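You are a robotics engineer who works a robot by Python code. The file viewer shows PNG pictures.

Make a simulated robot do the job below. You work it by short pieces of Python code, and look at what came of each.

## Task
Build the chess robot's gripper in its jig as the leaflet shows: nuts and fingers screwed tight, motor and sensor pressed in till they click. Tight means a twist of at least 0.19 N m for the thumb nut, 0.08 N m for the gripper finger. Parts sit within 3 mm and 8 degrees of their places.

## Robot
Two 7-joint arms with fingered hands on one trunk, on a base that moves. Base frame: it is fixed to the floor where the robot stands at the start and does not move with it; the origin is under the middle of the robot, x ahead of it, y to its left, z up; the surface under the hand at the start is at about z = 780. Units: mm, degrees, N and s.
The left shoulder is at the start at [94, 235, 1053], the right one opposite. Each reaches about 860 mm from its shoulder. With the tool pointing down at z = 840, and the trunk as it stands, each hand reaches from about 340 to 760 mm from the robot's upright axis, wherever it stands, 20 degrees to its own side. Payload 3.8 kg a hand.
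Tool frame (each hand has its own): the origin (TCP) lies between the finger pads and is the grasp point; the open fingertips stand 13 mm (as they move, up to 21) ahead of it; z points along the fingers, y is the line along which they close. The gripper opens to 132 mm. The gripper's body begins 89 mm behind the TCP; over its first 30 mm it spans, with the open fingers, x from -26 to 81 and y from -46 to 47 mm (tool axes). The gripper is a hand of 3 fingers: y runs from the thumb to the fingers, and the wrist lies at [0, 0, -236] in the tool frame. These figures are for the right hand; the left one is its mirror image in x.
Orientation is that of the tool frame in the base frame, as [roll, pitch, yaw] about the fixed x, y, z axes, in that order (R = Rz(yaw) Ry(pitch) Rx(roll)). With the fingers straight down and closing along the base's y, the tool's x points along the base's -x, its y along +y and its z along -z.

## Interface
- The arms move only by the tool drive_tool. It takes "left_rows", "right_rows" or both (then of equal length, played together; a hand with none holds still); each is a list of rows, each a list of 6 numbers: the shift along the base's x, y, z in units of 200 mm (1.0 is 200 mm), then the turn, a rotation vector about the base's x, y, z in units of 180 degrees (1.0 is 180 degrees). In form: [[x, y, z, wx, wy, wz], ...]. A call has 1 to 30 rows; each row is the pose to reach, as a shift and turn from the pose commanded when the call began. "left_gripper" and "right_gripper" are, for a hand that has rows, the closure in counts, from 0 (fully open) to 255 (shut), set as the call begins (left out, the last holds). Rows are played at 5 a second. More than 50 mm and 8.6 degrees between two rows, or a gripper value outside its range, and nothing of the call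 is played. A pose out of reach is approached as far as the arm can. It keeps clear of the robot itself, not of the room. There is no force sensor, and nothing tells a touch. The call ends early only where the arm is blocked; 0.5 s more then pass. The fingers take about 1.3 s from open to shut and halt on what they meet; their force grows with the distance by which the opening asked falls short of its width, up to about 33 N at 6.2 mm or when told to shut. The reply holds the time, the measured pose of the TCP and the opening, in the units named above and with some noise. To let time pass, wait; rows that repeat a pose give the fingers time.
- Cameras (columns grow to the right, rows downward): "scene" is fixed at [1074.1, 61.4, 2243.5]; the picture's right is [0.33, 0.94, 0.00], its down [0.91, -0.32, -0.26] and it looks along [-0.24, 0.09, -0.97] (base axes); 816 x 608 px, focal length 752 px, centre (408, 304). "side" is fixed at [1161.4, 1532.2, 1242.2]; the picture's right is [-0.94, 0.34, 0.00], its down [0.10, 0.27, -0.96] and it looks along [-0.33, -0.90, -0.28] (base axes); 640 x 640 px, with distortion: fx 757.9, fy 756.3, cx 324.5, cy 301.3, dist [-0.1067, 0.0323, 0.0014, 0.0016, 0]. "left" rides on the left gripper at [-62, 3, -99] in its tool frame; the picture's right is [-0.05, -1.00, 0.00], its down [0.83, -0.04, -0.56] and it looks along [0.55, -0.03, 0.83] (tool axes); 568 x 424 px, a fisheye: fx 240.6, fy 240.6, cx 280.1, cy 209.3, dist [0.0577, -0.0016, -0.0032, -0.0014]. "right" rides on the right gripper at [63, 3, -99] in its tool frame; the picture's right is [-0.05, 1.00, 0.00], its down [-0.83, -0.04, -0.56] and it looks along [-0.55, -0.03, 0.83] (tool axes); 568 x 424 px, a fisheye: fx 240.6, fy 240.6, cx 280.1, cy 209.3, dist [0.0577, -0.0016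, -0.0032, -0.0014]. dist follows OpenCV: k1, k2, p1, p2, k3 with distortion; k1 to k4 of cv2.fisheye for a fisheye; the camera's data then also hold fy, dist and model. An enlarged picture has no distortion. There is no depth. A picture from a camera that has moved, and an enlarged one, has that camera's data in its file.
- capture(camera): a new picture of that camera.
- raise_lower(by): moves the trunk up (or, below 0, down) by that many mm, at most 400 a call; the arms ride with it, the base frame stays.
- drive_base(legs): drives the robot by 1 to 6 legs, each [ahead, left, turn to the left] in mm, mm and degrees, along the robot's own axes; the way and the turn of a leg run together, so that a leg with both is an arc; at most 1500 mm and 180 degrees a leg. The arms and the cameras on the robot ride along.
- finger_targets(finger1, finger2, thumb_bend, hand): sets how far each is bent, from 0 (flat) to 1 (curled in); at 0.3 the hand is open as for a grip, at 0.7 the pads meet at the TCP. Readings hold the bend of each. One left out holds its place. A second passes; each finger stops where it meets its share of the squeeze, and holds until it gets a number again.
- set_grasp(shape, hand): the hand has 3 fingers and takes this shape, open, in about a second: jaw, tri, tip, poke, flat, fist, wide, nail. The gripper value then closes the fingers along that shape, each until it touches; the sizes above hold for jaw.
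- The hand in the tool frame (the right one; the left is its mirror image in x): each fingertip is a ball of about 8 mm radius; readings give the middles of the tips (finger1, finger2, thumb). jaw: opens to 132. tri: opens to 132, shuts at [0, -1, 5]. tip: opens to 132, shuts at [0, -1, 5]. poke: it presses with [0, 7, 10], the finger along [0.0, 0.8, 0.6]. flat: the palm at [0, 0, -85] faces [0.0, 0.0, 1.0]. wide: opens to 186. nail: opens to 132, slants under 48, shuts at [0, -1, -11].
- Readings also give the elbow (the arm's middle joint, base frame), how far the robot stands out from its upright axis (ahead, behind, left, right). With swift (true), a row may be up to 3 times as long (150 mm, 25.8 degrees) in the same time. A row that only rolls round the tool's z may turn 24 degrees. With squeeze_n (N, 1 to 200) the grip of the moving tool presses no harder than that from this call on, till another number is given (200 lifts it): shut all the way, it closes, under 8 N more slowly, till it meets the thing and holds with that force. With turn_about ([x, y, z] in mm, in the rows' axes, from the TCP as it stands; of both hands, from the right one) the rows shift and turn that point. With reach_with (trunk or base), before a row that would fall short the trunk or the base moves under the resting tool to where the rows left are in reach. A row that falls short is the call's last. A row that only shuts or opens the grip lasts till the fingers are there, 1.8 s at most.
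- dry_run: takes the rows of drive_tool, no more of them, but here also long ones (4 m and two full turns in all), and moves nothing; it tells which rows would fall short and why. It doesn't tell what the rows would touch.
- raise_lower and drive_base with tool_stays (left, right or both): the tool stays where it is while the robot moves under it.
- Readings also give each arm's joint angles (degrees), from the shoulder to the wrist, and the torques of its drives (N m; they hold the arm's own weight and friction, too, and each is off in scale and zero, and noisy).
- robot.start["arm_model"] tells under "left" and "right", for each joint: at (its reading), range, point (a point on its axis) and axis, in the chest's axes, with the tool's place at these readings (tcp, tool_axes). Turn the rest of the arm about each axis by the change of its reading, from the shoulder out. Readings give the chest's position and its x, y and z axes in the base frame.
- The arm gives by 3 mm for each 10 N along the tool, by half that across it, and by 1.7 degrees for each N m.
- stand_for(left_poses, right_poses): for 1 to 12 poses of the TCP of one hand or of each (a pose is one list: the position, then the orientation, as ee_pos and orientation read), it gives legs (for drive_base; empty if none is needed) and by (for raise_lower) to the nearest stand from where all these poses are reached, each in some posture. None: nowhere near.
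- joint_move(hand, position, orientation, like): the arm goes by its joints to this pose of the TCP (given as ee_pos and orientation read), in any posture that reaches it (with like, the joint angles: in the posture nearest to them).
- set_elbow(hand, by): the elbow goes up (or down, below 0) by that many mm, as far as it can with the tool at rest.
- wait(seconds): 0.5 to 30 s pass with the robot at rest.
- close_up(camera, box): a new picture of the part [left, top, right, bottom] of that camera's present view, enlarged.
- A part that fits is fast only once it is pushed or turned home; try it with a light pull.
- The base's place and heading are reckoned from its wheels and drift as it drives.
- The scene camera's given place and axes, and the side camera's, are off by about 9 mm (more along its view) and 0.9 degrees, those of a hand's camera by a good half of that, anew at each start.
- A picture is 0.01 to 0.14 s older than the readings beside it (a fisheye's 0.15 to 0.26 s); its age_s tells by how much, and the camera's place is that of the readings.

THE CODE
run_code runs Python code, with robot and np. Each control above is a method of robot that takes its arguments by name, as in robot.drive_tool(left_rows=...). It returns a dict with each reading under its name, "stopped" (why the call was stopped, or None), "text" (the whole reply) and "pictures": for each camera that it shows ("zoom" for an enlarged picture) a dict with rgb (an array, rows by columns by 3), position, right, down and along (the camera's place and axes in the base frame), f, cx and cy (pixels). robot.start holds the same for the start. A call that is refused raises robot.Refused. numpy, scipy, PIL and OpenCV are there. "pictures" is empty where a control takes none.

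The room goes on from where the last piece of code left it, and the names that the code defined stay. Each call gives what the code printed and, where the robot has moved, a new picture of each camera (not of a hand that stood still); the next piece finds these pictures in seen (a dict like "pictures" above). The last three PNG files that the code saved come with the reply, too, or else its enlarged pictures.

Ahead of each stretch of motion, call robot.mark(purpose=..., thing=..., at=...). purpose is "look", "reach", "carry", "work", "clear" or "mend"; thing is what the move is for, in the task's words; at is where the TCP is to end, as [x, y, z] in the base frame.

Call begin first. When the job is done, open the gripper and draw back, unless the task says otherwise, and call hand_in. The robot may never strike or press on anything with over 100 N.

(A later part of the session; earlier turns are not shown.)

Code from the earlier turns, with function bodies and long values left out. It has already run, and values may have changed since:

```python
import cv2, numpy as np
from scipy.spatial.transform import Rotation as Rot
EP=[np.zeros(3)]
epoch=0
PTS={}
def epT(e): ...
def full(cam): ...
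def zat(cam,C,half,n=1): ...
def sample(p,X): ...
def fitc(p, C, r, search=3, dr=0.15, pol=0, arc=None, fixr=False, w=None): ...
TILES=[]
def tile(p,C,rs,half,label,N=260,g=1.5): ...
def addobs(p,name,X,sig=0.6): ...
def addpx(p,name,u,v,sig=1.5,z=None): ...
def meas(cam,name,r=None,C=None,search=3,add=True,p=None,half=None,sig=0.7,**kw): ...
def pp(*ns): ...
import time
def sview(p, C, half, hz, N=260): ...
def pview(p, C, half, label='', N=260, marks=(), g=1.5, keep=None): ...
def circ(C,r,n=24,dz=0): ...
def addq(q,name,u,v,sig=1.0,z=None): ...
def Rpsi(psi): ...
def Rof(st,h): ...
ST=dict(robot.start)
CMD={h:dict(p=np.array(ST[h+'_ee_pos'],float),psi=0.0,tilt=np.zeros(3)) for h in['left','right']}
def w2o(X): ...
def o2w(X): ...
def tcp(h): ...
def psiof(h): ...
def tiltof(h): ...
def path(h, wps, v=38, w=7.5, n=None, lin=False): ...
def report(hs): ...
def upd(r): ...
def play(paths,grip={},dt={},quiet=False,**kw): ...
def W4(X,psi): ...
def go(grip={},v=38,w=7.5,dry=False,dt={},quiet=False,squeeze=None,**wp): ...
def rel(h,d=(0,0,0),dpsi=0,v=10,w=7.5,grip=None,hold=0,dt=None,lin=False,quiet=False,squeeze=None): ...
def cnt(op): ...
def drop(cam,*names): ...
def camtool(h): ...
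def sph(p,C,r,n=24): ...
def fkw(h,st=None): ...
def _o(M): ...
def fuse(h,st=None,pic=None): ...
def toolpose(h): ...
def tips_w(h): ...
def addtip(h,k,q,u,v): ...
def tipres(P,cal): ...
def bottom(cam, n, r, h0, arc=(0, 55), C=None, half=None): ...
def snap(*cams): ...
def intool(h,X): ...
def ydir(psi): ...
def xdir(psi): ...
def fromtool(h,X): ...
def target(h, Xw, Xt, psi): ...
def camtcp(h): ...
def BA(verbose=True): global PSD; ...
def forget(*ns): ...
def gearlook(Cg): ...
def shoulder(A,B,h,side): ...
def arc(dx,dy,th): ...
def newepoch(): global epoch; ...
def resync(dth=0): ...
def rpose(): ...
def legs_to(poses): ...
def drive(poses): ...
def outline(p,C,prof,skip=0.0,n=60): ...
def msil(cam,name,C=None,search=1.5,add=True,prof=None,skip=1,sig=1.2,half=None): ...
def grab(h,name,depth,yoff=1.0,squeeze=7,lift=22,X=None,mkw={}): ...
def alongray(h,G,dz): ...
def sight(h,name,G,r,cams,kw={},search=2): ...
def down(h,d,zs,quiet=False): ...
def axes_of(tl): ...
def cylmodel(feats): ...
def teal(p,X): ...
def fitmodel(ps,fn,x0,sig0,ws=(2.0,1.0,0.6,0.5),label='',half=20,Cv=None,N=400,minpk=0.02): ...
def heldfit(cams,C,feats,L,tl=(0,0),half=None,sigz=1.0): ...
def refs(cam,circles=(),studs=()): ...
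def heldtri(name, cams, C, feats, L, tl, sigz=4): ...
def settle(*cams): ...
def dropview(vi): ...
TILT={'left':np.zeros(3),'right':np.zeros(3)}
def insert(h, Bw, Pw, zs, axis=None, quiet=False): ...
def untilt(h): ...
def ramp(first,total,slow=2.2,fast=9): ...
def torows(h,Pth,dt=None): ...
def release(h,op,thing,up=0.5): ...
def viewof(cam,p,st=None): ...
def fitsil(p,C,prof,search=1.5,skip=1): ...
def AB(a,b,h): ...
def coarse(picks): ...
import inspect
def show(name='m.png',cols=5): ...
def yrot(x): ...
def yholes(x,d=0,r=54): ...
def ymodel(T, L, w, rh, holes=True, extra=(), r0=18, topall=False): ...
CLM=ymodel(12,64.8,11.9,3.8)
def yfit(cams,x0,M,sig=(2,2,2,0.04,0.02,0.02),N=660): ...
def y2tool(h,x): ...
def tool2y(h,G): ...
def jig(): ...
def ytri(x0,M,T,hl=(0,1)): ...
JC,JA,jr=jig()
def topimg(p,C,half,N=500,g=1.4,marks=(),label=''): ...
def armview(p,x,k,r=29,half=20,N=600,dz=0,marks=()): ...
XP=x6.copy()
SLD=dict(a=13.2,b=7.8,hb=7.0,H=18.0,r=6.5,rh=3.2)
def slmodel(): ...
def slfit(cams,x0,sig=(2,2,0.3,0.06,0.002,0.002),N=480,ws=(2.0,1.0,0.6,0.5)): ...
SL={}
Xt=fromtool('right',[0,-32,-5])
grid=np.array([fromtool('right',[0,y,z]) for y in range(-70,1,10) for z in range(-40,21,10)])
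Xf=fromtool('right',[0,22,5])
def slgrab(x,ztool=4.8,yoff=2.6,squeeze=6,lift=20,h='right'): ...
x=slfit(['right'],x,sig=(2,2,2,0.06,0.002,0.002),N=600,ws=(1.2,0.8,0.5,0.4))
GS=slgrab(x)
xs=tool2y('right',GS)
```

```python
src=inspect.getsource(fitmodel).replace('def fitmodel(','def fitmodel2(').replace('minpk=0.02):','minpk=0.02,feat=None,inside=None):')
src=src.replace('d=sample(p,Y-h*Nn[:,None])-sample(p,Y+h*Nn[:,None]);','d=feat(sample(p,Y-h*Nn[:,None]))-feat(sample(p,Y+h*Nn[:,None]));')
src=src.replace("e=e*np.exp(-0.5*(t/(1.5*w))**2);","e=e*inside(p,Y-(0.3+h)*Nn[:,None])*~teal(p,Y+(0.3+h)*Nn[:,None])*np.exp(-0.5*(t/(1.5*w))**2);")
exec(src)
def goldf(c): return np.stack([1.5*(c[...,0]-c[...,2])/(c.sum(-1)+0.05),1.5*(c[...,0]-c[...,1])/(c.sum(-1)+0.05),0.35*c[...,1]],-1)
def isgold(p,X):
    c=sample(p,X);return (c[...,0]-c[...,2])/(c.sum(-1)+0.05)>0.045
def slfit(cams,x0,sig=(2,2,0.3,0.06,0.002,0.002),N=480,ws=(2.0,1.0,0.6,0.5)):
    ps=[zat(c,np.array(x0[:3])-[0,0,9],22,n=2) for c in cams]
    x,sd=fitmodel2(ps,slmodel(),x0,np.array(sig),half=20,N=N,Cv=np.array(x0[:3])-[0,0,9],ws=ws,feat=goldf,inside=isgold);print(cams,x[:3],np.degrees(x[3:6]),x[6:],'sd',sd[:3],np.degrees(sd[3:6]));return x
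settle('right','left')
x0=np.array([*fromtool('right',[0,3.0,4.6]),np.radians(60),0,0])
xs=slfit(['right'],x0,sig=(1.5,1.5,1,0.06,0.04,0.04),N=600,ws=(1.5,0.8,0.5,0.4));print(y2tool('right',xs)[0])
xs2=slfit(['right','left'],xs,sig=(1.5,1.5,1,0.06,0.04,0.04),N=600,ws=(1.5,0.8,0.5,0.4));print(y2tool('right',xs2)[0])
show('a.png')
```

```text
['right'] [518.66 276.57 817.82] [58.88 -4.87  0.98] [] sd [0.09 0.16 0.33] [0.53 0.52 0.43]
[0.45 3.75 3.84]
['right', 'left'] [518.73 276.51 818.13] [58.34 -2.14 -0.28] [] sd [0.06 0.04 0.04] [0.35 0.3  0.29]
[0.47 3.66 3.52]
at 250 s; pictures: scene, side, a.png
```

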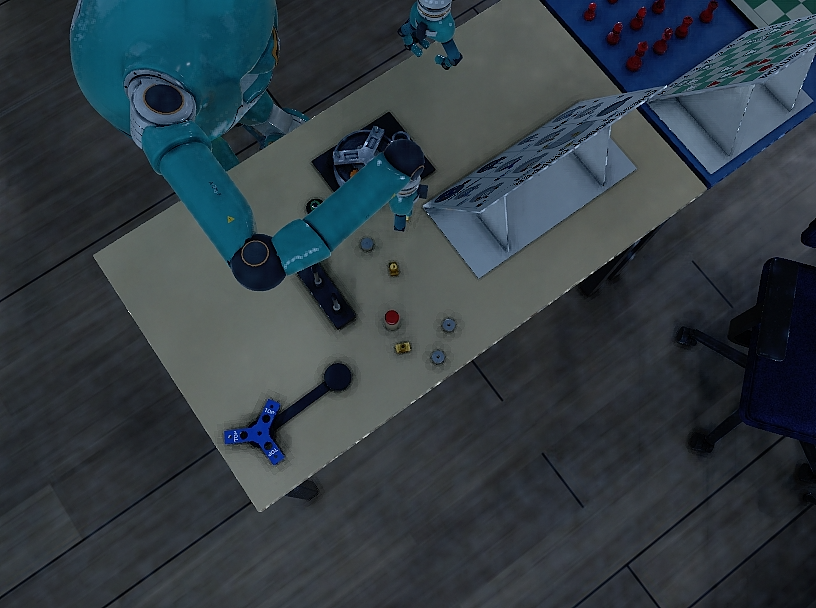

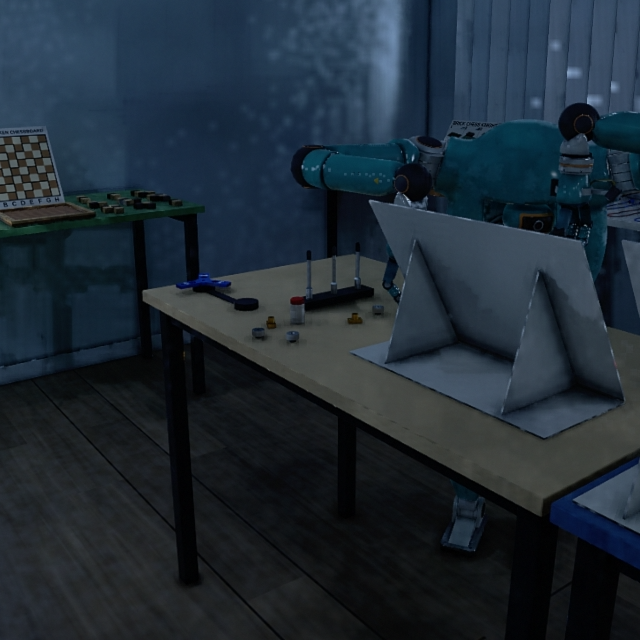

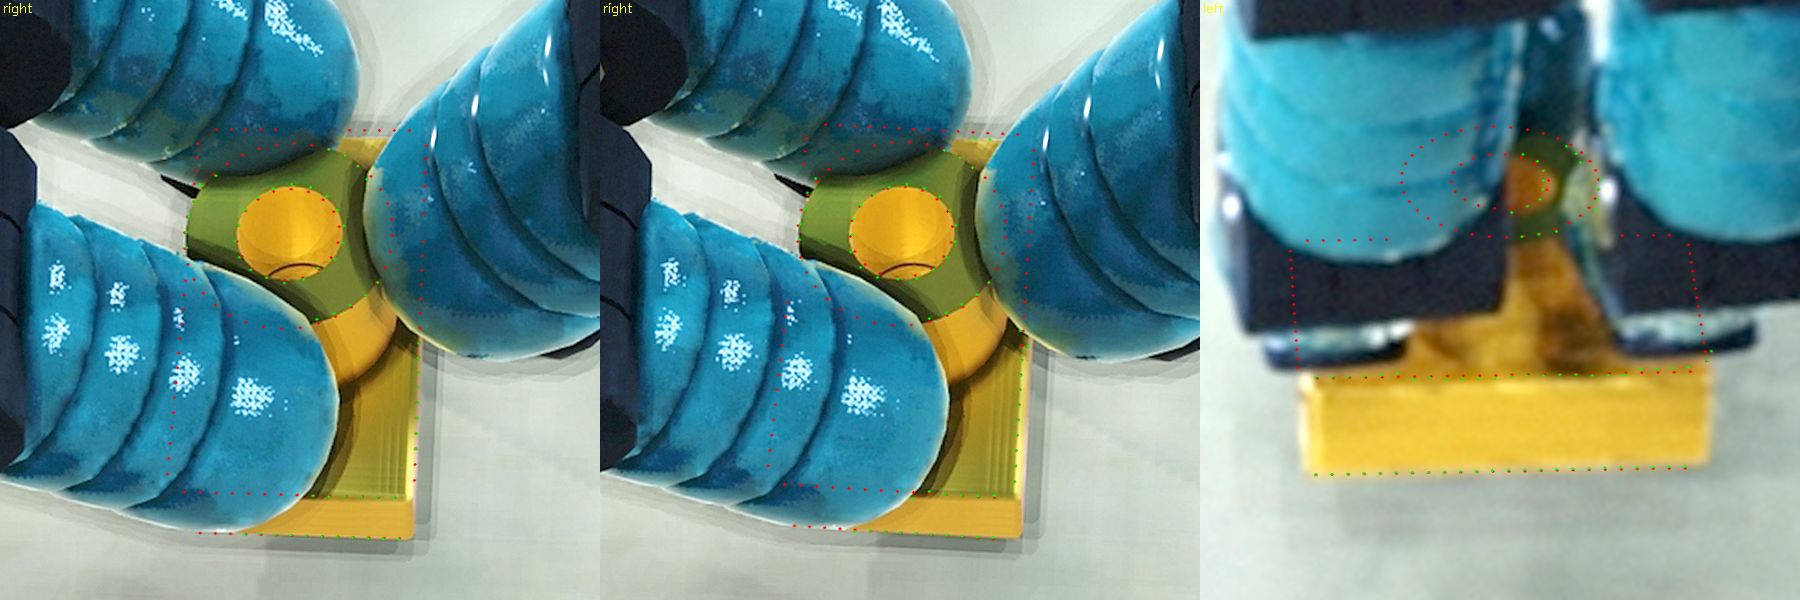

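```python
GS=y2tool('right',xs2)
def psi_for(G,az):
    # tool yaw that puts the held part's x axis at azimuth az
    v=G[1][:,0];w=Rpsi(0).apply(v);return az-np.degrees(np.arctan2(w[1],w[0]))
def pocket(k): return yholes(XP,0,29.55)[k]
def slcarry(k,G,flip=0,via=[]):
    az=np.degrees(XP[3])+120*k+flip;psi=psi_for(G,az);psi=(psi+120)%360-120
    tg=target('right',pocket(k)+[0,0,5],G[0]+G[1]@[0,0,-SLD['H']],psi);print(tg);return tg
tg=slcarry(1,GS);T=o2w(CMD['right']['p'])
robot.mark(purpose='carry',thing='slider',at=[tg[0],tg[1],870])
go(right=[[T[0]-2,T[1],875,70],[T[0]-30,T[1]-2,912,88],[tg[0]+25,tg[1],915,tg[3]-8],[tg[0]+1,tg[1],903,tg[3]],tg],v=30)
settle('right','left')
refs('right',['pinseat'],['stA']);refs('left',['cup'],['stB','stC']);show('a.png',5)
xs=slfit(['right'],tool2y('right',GS),sig=(1.5,1.5,1,0.06,0.04,0.04),N=600,ws=(1.5,0.8,0.5,0.4));print(y2tool('right',xs)[0])
xl=slfit(['left'],xs,sig=(1.5,1.5,1,0.06,0.04,0.04),N=600,ws=(1.5,0.8,0.5,0.4))
show('b.png')
```

```text
[np.float64(369.25083564250394), np.float64(267.1289686250129), np.float64(882.555502518693), np.float64(141.56844403320667)]
right tcp [370.81 267.54 882.3 ] psi 143.70 err [ 1.54  0.47 -0.26] tilt [-0.22  0.04] open 3.2
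   q [113.4, 51.4, -64.1, 118.6, 97.4, -96.9, -88.5] tq [13.95, 4.82, 5.62, -0.29, 0.11, 0.0, -0.15] tips [[11.5, 8.3, 5.2], [-12.1, 5.8, 4.6], [-0.1, -10.1, 2.6]] elbow [578.3, 69.0, 1077.0]
['right'] [367.59 264.39 877.82] [136.71  -0.61  -3.59] [] sd [0.21 0.18 0.52] [0.59 0.43 0.48]
[-0.06  3.61  4.54]
['left'] [367.82 263.46 878.73] [134.85  -5.9    6.32] [] sd [0.61 0.98 0.83] [1.18 1.08 0.93]
at 254 s; pictures: scene, right, side, a.png, b.png
```

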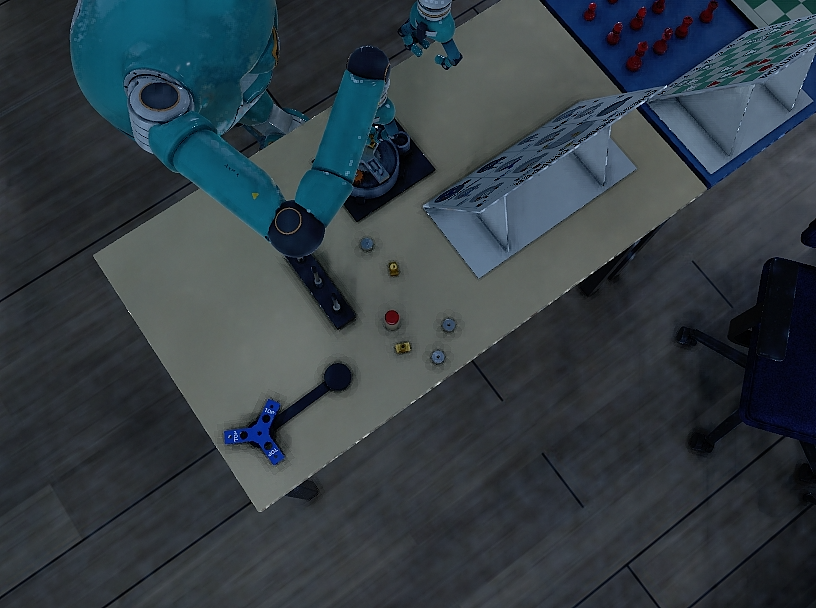

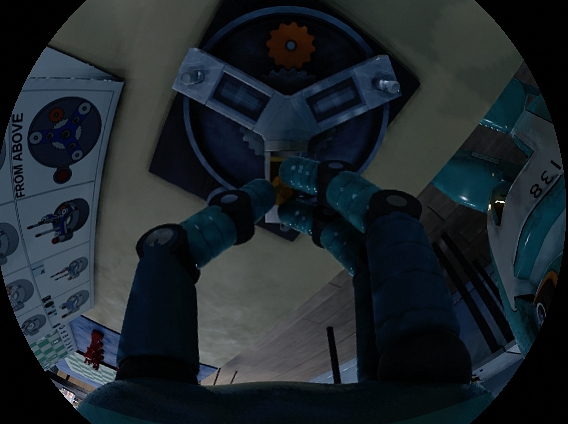

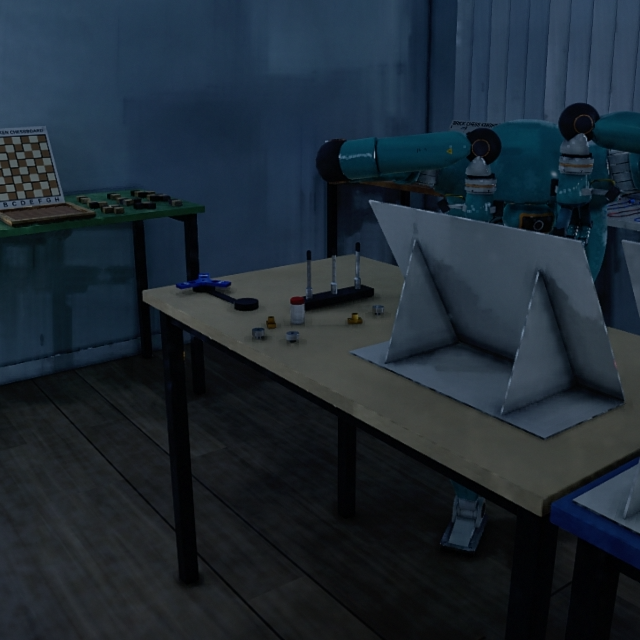

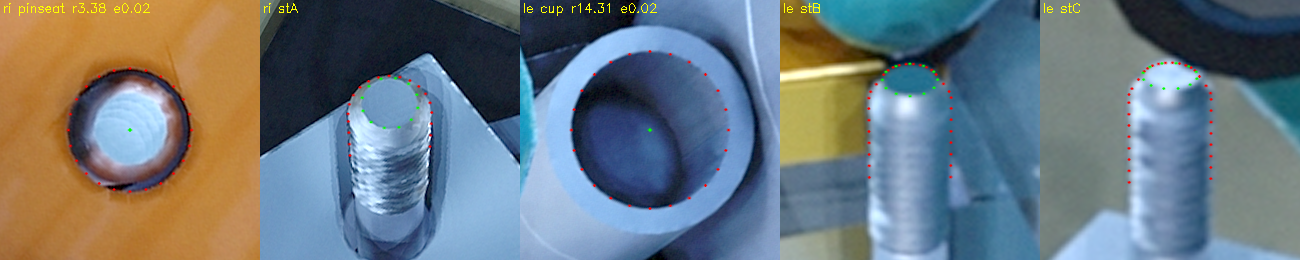

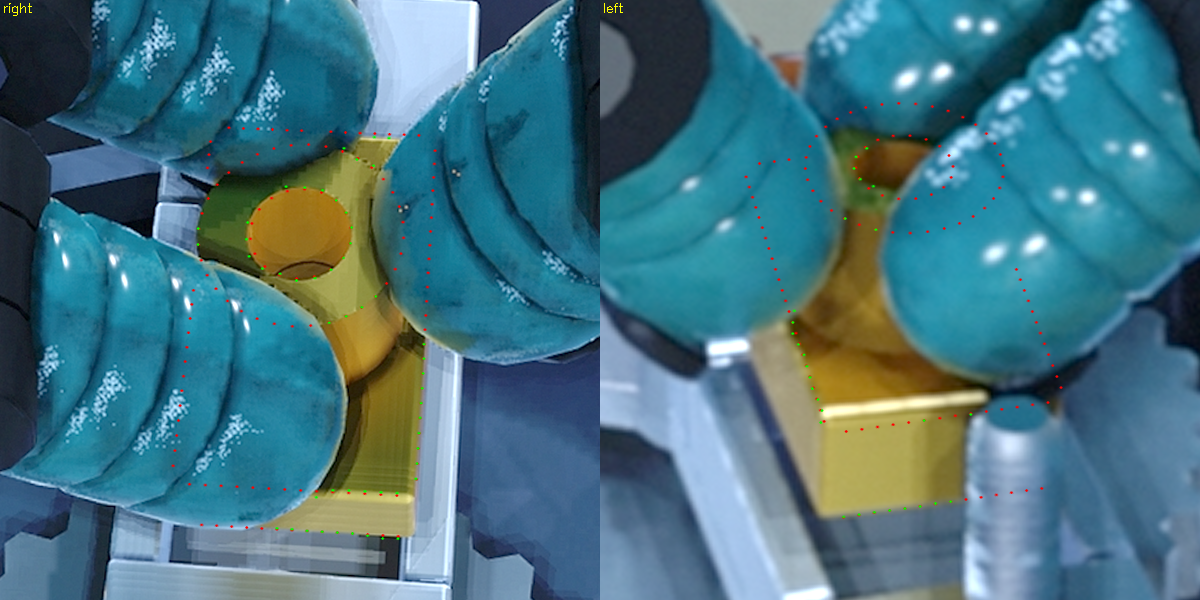

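```python
refs('right',[],['stC']);BA(False);TILES.clear()
def slmodel():
    def fn(x,p):
        a,b,hb,H,r,rh=[SLD[k] for k in ['a','b','hb','H','r','rh']];R=yrot(x);Z=np.array([0,0,1.])
        new=p.get('key')!=id(fn)
        if new: p['cam0']=R.T@(p['position']-x[:3]);p['key']=id(fn)
        cam=p['cam0'];u=cam/np.linalg.norm(cam);Xs=[];Ns=[];Ps=[]
        th=np.linspace(0,2*np.pi,36,endpoint=False);U=np.stack([np.cos(th),np.sin(th),0*th],1);Xs+=[r*U,rh*U[::2]];Ns+=[U,U[::2]];n0=54
        ex,ey=np.eye(3)[:2];F=[]
        for N_,d,t,l,m in [(ey,b,ex,a,24),(-ex,a,ey,b,14),(-ey,b,ex,a,24),(ex,a,ey,b,14)]:
            P=N_*d+np.linspace(-1,1,m)[:,None]*t*(l-1.0)-Z*(H-hb);face=cam@N_>d;F.append((face,N_,N_*d))
            if face: Xs.append(P-Z*hb)
            else: Xs.append(P)
            tt=np.cross(t,u);tt/=np.linalg.norm(tt);tt*=np.sign(tt@(N_ if not face else N_-Z*1.0)) if face else np.sign(tt@(N_+Z));Ns.append(np.tile(tt,(m,1)))
        for i in range(4):
            f1,f2=F[i],F[(i+1)%4]
            if f1[0]!=f2[0] and u[2]<0.85:
                c=f1[2]+f2[2];c=c-0.1*(f1[1]+f2[1]);tt=np.cross(Z,cam-c);tt/=np.linalg.norm(tt);tt*=np.sign(tt@c);Xs.append(c-Z*np.linspace(H-hb+1,H-1,8)[:,None]);Ns.append(np.tile(tt,(8,1)))
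        X=np.vstack(Xs);Nn=np.vstack(Ns)
        if new:
            vis=np.ones(len(X),bool);s=np.linspace(0,1,30)
            for i in range(n0,len(X)):
                d=cam-X[i];Q=X[i]+d*(s[:,None]*(-X[i,2])/d[2]);vis[i]=not((np.hypot(Q[:,0],Q[:,1])<r+1.0)&(Q[:,2]>-(H-hb))).any()
            p['vis']=vis
        v=p['vis'];return X[v]@R.T+x[:3],Nn[v]@R.T,np.zeros(v.sum())
    return fn
SLD.update(a=13.4,b=7.9,hb=7.8,H=17.9)
xs=slfit(['right'],tool2y('right',GS),sig=(1.5,1.5,1,0.06,0.04,0.04),N=600,ws=(1.5,0.8,0.5,0.4))
xs=slfit(['right','left'],xs,sig=(1.5,1.5,1,0.06,0.04,0.04),N=600,ws=(1.5,0.8,0.5,0.4));print(y2tool('right',xs)[0])
def slerr(x,k):
    B=x[:3]+yrot(x)@[0,0,-SLD['H']];e=B-pocket(k);Rk=Rot.from_euler('z',XP[3]+k*2*np.pi/3).as_matrix();da=(np.degrees(x[3]-XP[3])-120*k+90)%180-90;print('radial,side,up',Rk.T@e,'yaw',da,'lean',np.degrees(x[4:6]));return B,da
slerr(xs,1)
show('b.png')
xp_r=yfit(['right'],XP,CLM);xp_l=yfit(['left'],XP,CLM);print(XP[:3],np.degrees(XP[3]));TILES.clear()
```

```text
['right'] [367.78 264.64 878.28] [136.22  -0.43  -3.33] [] sd [0.17 0.15 0.41] [0.39 0.27 0.25]
['right', 'left'] [368.03 264.35 878.97] [135.22  -0.29  -3.94] [] sd [0.03 0.04 0.04] [0.26 0.18 0.21]
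[0.6  3.67 3.4 ]
radial,side,up [ 0.06 -1.2   4.96] yaw -1.4025522463676339 lean [-0.29 -3.94]
['right'] [388.93 244.32 856.34] [16.63 -0.02 -0.02] sd [0.05 0.05 0.07] [0.03 0.16 0.15]
['left'] [388.77 244.6  856.35] [16.55  0.09  0.01] sd [0.21 0.28 0.27] [0.08 0.1  0.07]
[388.83 244.37 856.11] 16.625766803338028
at 254 s; pictures: b.png
```

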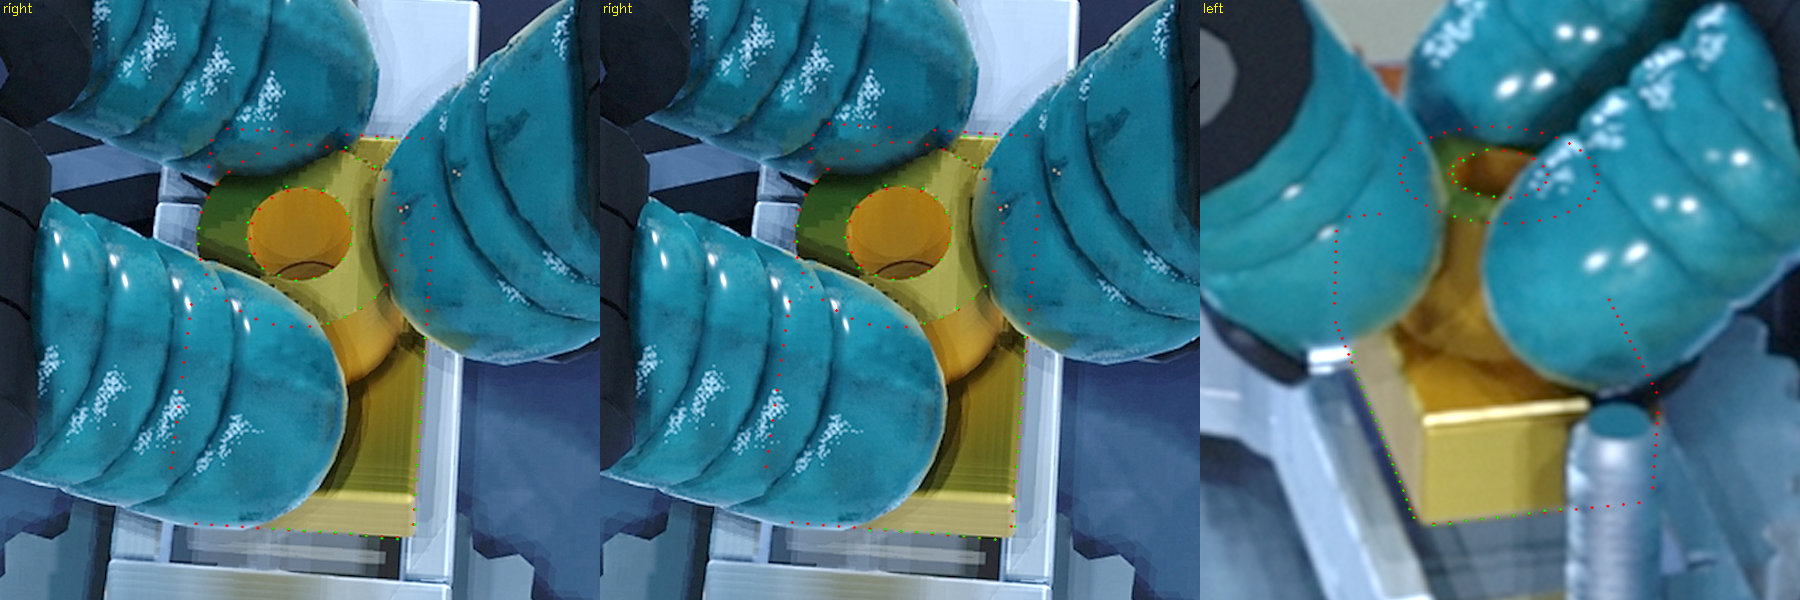

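```python
def insert(h,Bw,Pw,zs,axis=None,quiet=False,dyaw=0,nk=1.5):
    t,R=toolpose(h);Re,_=epT(EP[epoch]);w=np.zeros(3)
    if axis is not None: a=np.array(axis,float)/np.linalg.norm(axis);w=np.array([a[1],-a[0],0.])
    Q=Rot.from_euler('z',dyaw,degrees=True)*Rot.from_rotvec(w)
    d=np.array(Pw)-(t+Q.apply(np.array(Bw)-t));d[2]=0;d=Re.T@d;w=Re.T@w;q=Re.T@Q.as_rotvec();c=CMD[h]['p'].copy();rows=[]
    for i,z in enumerate(zs):
        k=min(1,(i+1)/nk);rows.append([float(v) for v in [*((d*k+[0,0,-z])/200),*(q*k/np.pi)]])
    r=upd(robot.drive_tool(**{h+'_rows':rows}));TILT[h]=TILT[h]+Rpsi(CMD[h]['psi']).inv().apply(np.degrees(w));CMD[h]['p']=c+d+[0,0,-zs[-1]];CMD[h]['psi']+=dyaw
    if r.get('stopped'): CMD[h]['p']=fuse(h)[0]
    if not quiet: report([h])
GS=y2tool('right',xs);B,da=slerr(xs,1)
insert('right',B,pocket(1),[0.4,1.2,2.8,4.5,6.2,8,10,11.6,12.3],axis=yrot(xs)[:,2],dyaw=1.0)
settle('right','left')
xs=slfit(['right'],tool2y('right',GS),sig=(1.5,1.5,1,0.06,0.04,0.04),N=600,ws=(1.5,0.8,0.5,0.4));print(y2tool('right',xs)[0],GS[0]);slerr(xs,1)
pview(zat('left',xs[:3],25),xs[:3]-[0,0,6],25,'left',N=600)
show('b.png')
```

```text
radial,side,up [ 0.06 -1.2   4.96] yaw -1.4025522463676339 lean [-0.29 -3.94]
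right tcp [368.86 266.97 869.3 ] psi 144.39 err [ 0.39 -0.78 -0.96] tilt [-0.03 -3.66] open 3.2
   q [112.9, 49.1, -65.7, 115.6, 98.2, -98.4, -90.1] tq [14.0, 4.64, 5.85, -0.01, 0.08, 0.04, -0.02] tips [[11.5, 8.3, 5.2], [-12.1, 5.8, 4.6], [-0.1, -10.1, 2.6]] elbow [569.9, 78.7, 1070.6]
['right'] [366.89 263.53 867.57] [139.18  -0.14  -0.07] [] sd [0.25 0.17 0.6 ] [0.45 0.23 0.34]
[1.11 3.8  2.44] [0.6  3.67 3.4 ]
radial,side,up [-0.46  1.1  -6.47] yaw 2.5509556249128593 lean [-0.14 -0.07]
at 256 s; pictures: scene, right, side, b.png
```

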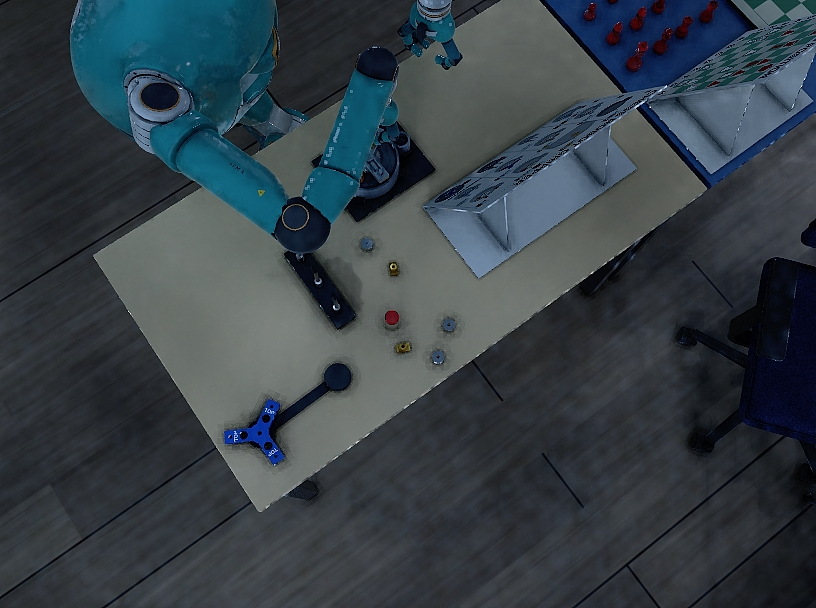

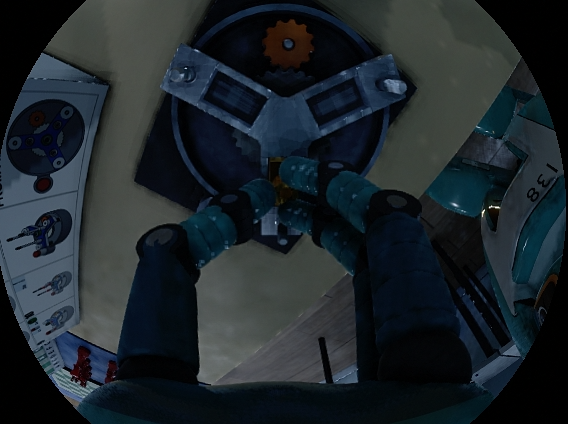

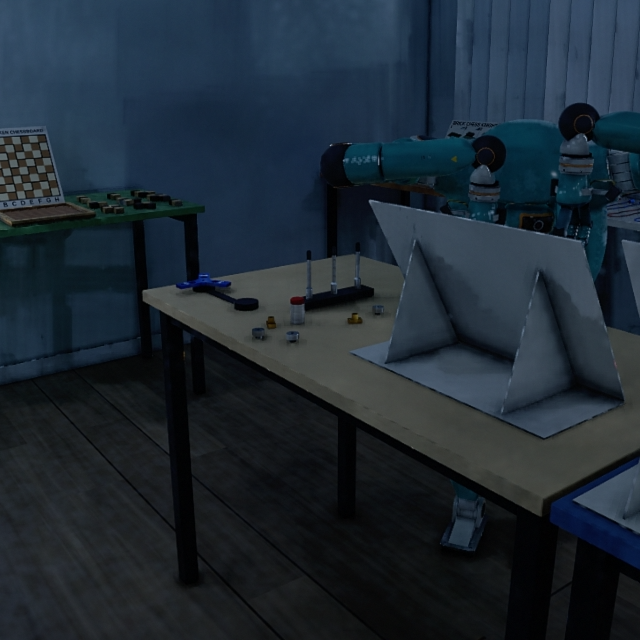

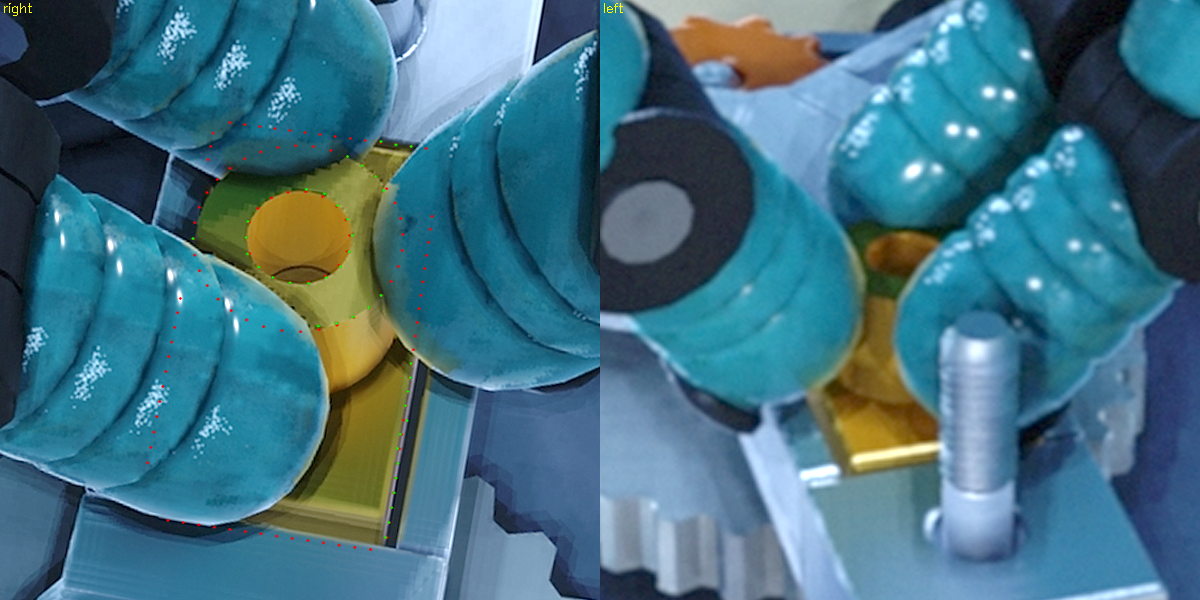

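```python
T=release('right',24,'slider',up=0.3)
rel('right',[0,0,32],v=18,quiet=True)
S=SL['slB'];psi=171.2-30
robot.mark(purpose='reach',thing='second slider',at=[S[0],S[1],801])
tg=target('right',S[:3],[0,2.6,29],psi)
go(right=[[T[0]+30,T[1]-3,910,142],[tg[0]-90,tg[1]+8,900,psi],[tg[0]-8,tg[1],862,psi],tg],dt=untilt('right'),v=38)
settle('right','left','scene')
x=slfit(['right'],S[:6],sig=(2,2,2,0.06,0.002,0.002),N=600,ws=(2,1.2,0.6,0.4));print(intool('right',x[:3]))
x0=np.array([*(pocket(1)+[0,0,10]),XP[3]+2*np.pi/3,0,0])
xa=slfit(['scene'],x0,sig=(1,1,0.3,0.04,0.005,0.005),N=600,ws=(1.2,0.8,0.5));slerr(xa,1)
pview(zat('left',x0[:3],25),x0[:3]-[0,0,6],25,'left',N=600,marks=[circ(x0[:3],6.5)])
show('b.png')
```

```text
right tcp [616.33 227.48 827.1 ] psi 143.00 err [1.05 0.98 0.04] tilt [ 0.24 -0.18] open 24.5
   q [98.0, 74.7, -62.3, 100.1, 91.3, -91.1, -132.5] tq [13.3, 6.46, 5.97, 0.27, -0.05, 0.04, -0.07] tips [[12.0, 20.2, 5.6], [-12.0, 19.8, 4.9], [0.1, -20.8, 4.1]] elbow [623.8, -67.0, 1054.3]
['right'] [613.76 223.35 799.41] [-8.4   0.03  0.78] [] sd [0.07 0.06 0.19] [0.18 0.09 0.13]
[ 0.6   3.51 27.71]
['scene'] [366.29 264.72 866.13] [138.01   2.11   4.07] [] sd [0.16 0.07 0.3 ] [0.4  0.27 0.27]
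radial,side,up [ 0.41  2.06 -7.86] yaw 1.383375206566356 lean [2.11 4.07]
at 262 s; pictures: scene, right, side, b.png
```

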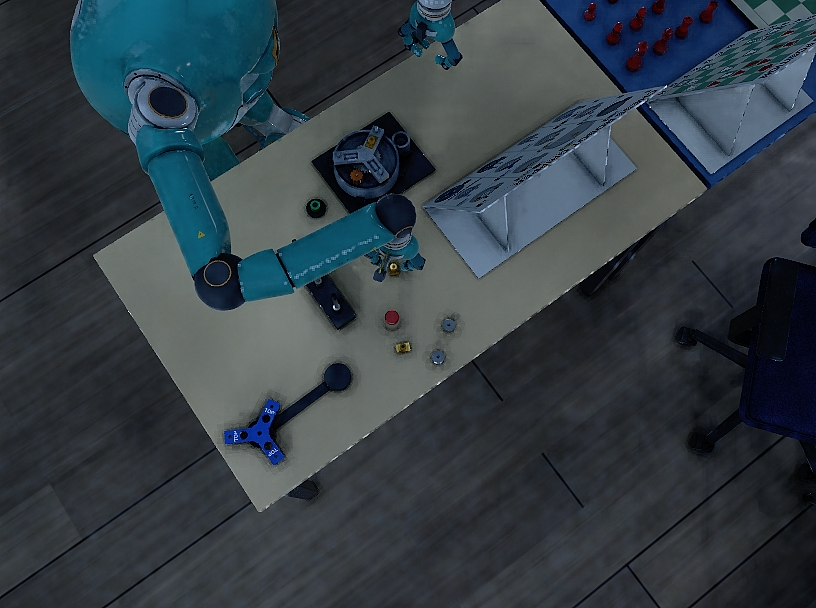

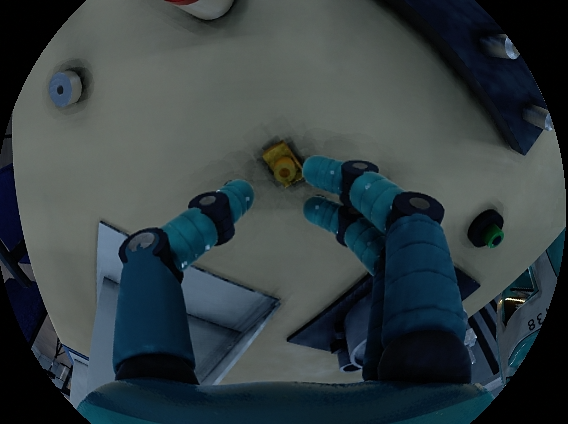

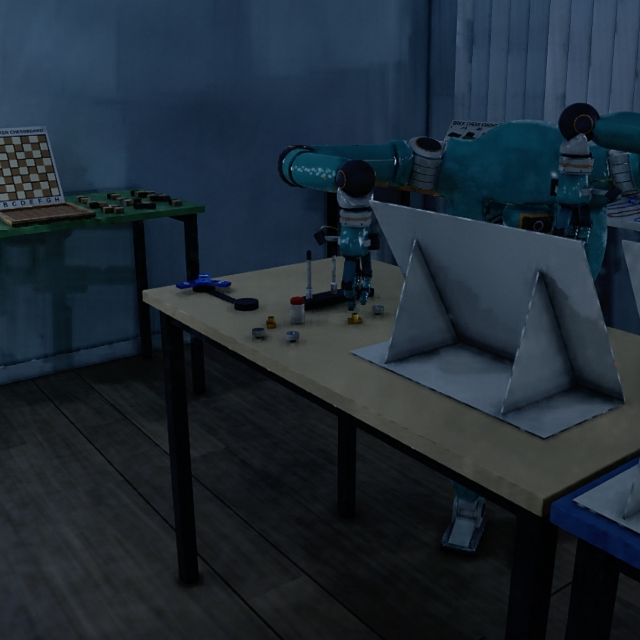

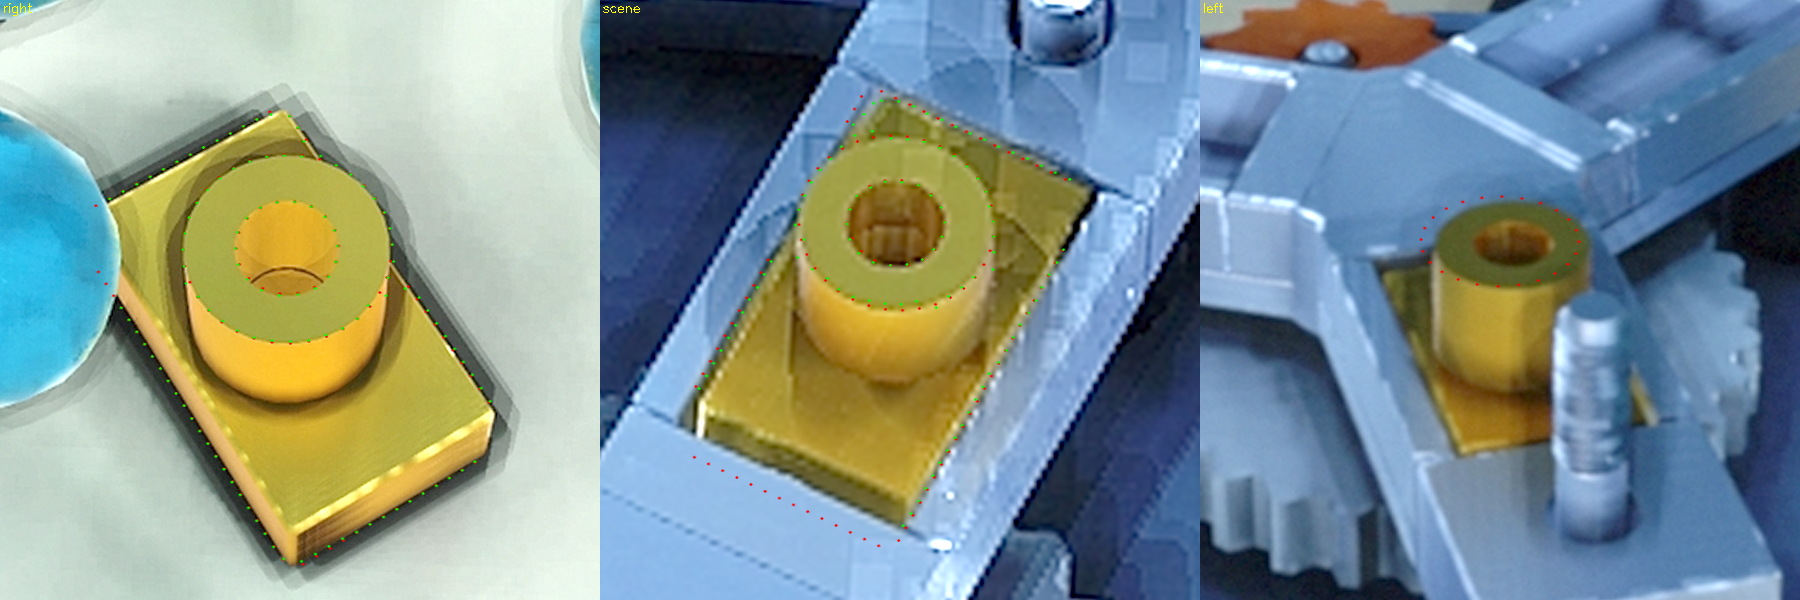

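```python
def isgold(p,X):
    c=sample(p,X);return ((c[...,0]-c[...,2])/(c.sum(-1)+0.05)>0.085)&(c[...,0]>0.25)
x=slfit(['right'],S[:6],sig=(2,2,2,0.06,0.002,0.002),N=600,ws=(1.5,1.0,0.6,0.4));print(intool('right',x[:3]))
xb=slfit(['right','scene','side'],S[:6],sig=(2,2,2,0.06,0.002,0.002),N=600,ws=(1.5,1.0,0.6,0.4));print(intool('right',xb[:3]))
print(meas('right','slB',r=6.5,pol=0,search=1.5,add=False))
show('a.png')
```

```text
['right'] [613.78 223.34 799.46] [-8.41  0.01  0.79] [] sd [0.07 0.06 0.19] [0.18 0.09 0.13]
[ 0.62  3.5  27.66]
['right', 'scene', 'side'] [613.06 224.07 797.15] [-9.75 -1.1  -0.79] [] sd [0.03 0.03 0.03] [0.21 0.13 0.17]
[-0.41  3.38 29.96]
(array([613.3 , 223.65, 798.07]), np.float64(6.4960772195656435))
at 262 s; pictures: a.png
```

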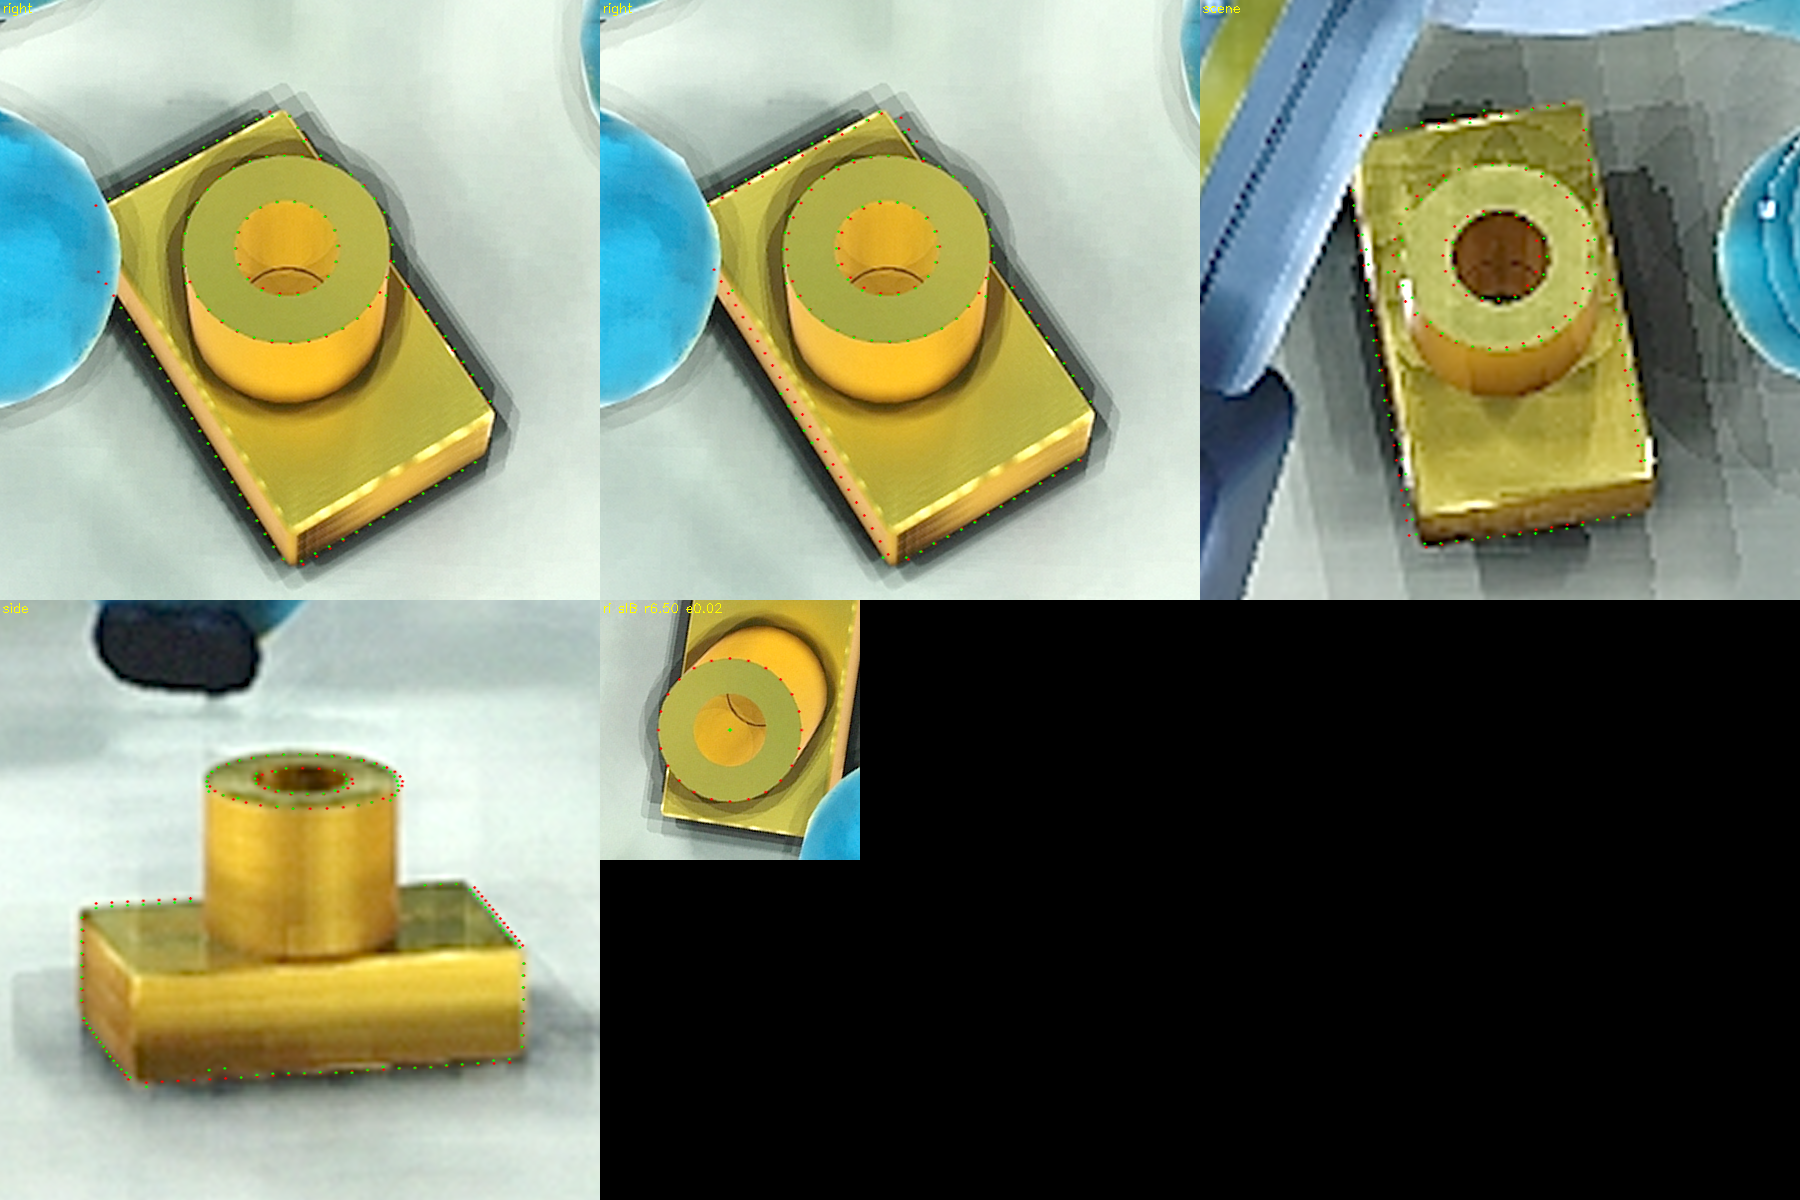

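```python
def goldf(c): return c
x=slfit(['right'],[613.3,223.65,798,S[3],0,0],sig=(2,2,0.1,0.06,0.002,0.002),N=600,ws=(1.0,0.6,0.4));print(intool('right',x[:3]))
x[:3]=[613.3,223.65,798.0]
GS=slgrab(x,ztool=3.8,yoff=3.2)
snap('side');xs=slfit(['side'],tool2y('right',GS),sig=(1.5,1.5,1.5,0.06,0.05,0.05),N=600)
show('a.png')
```

```text
['right'] [613.26 223.69 797.91] [-8.73 -0.1   0.12] [] sd [0.05 0.04 0.13] [0.15 0.11 0.1 ]
[-0.02  3.56 29.21]
shift [ -0.12  -0.37 -25.31]
right tcp [615.71 226.9  801.4 ] psi 142.90 err [ 0.56  0.75 -0.35] tilt [ 0.24 -0.18] open 7.9
   q [95.4, 73.8, -63.9, 100.1, 89.2, -87.9, -132.4] tq [13.32, 7.04, 5.66, 0.65, 0.07, -0.06, -0.18] tips [[11.8, 6.9, 4.7], [-12.7, 13.3, 4.5], [-0.4, -12.3, 4.4]] elbow [620.9, -68.3, 1051.4]
['right'] [612.58 224.01 798.91] [-13.39  -4.77   0.41] [] sd [0.16 0.15 0.37] [0.94 0.37 0.68]
closed [-0.39  3.39  2.27]
['right'] [611.96 223.63 818.83] [-23.31  -4.07  -6.52] [] sd [0.16 0.14 0.35] [0.81 0.4  0.71]
lifted [-1.26  3.43  2.82] 5.1 [[12.0, 4.9, 4.6], [-11.7, 11.9, 5.3], [0.5, -10.7, 3.0]]
['side'] [611.89 224.33 817.12] [-22.19  -5.17  -6.06] [] sd [0.61 1.48 0.57] [0.92 1.13 2.7 ]
at 266 s; pictures: scene, right, side, a.png
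```

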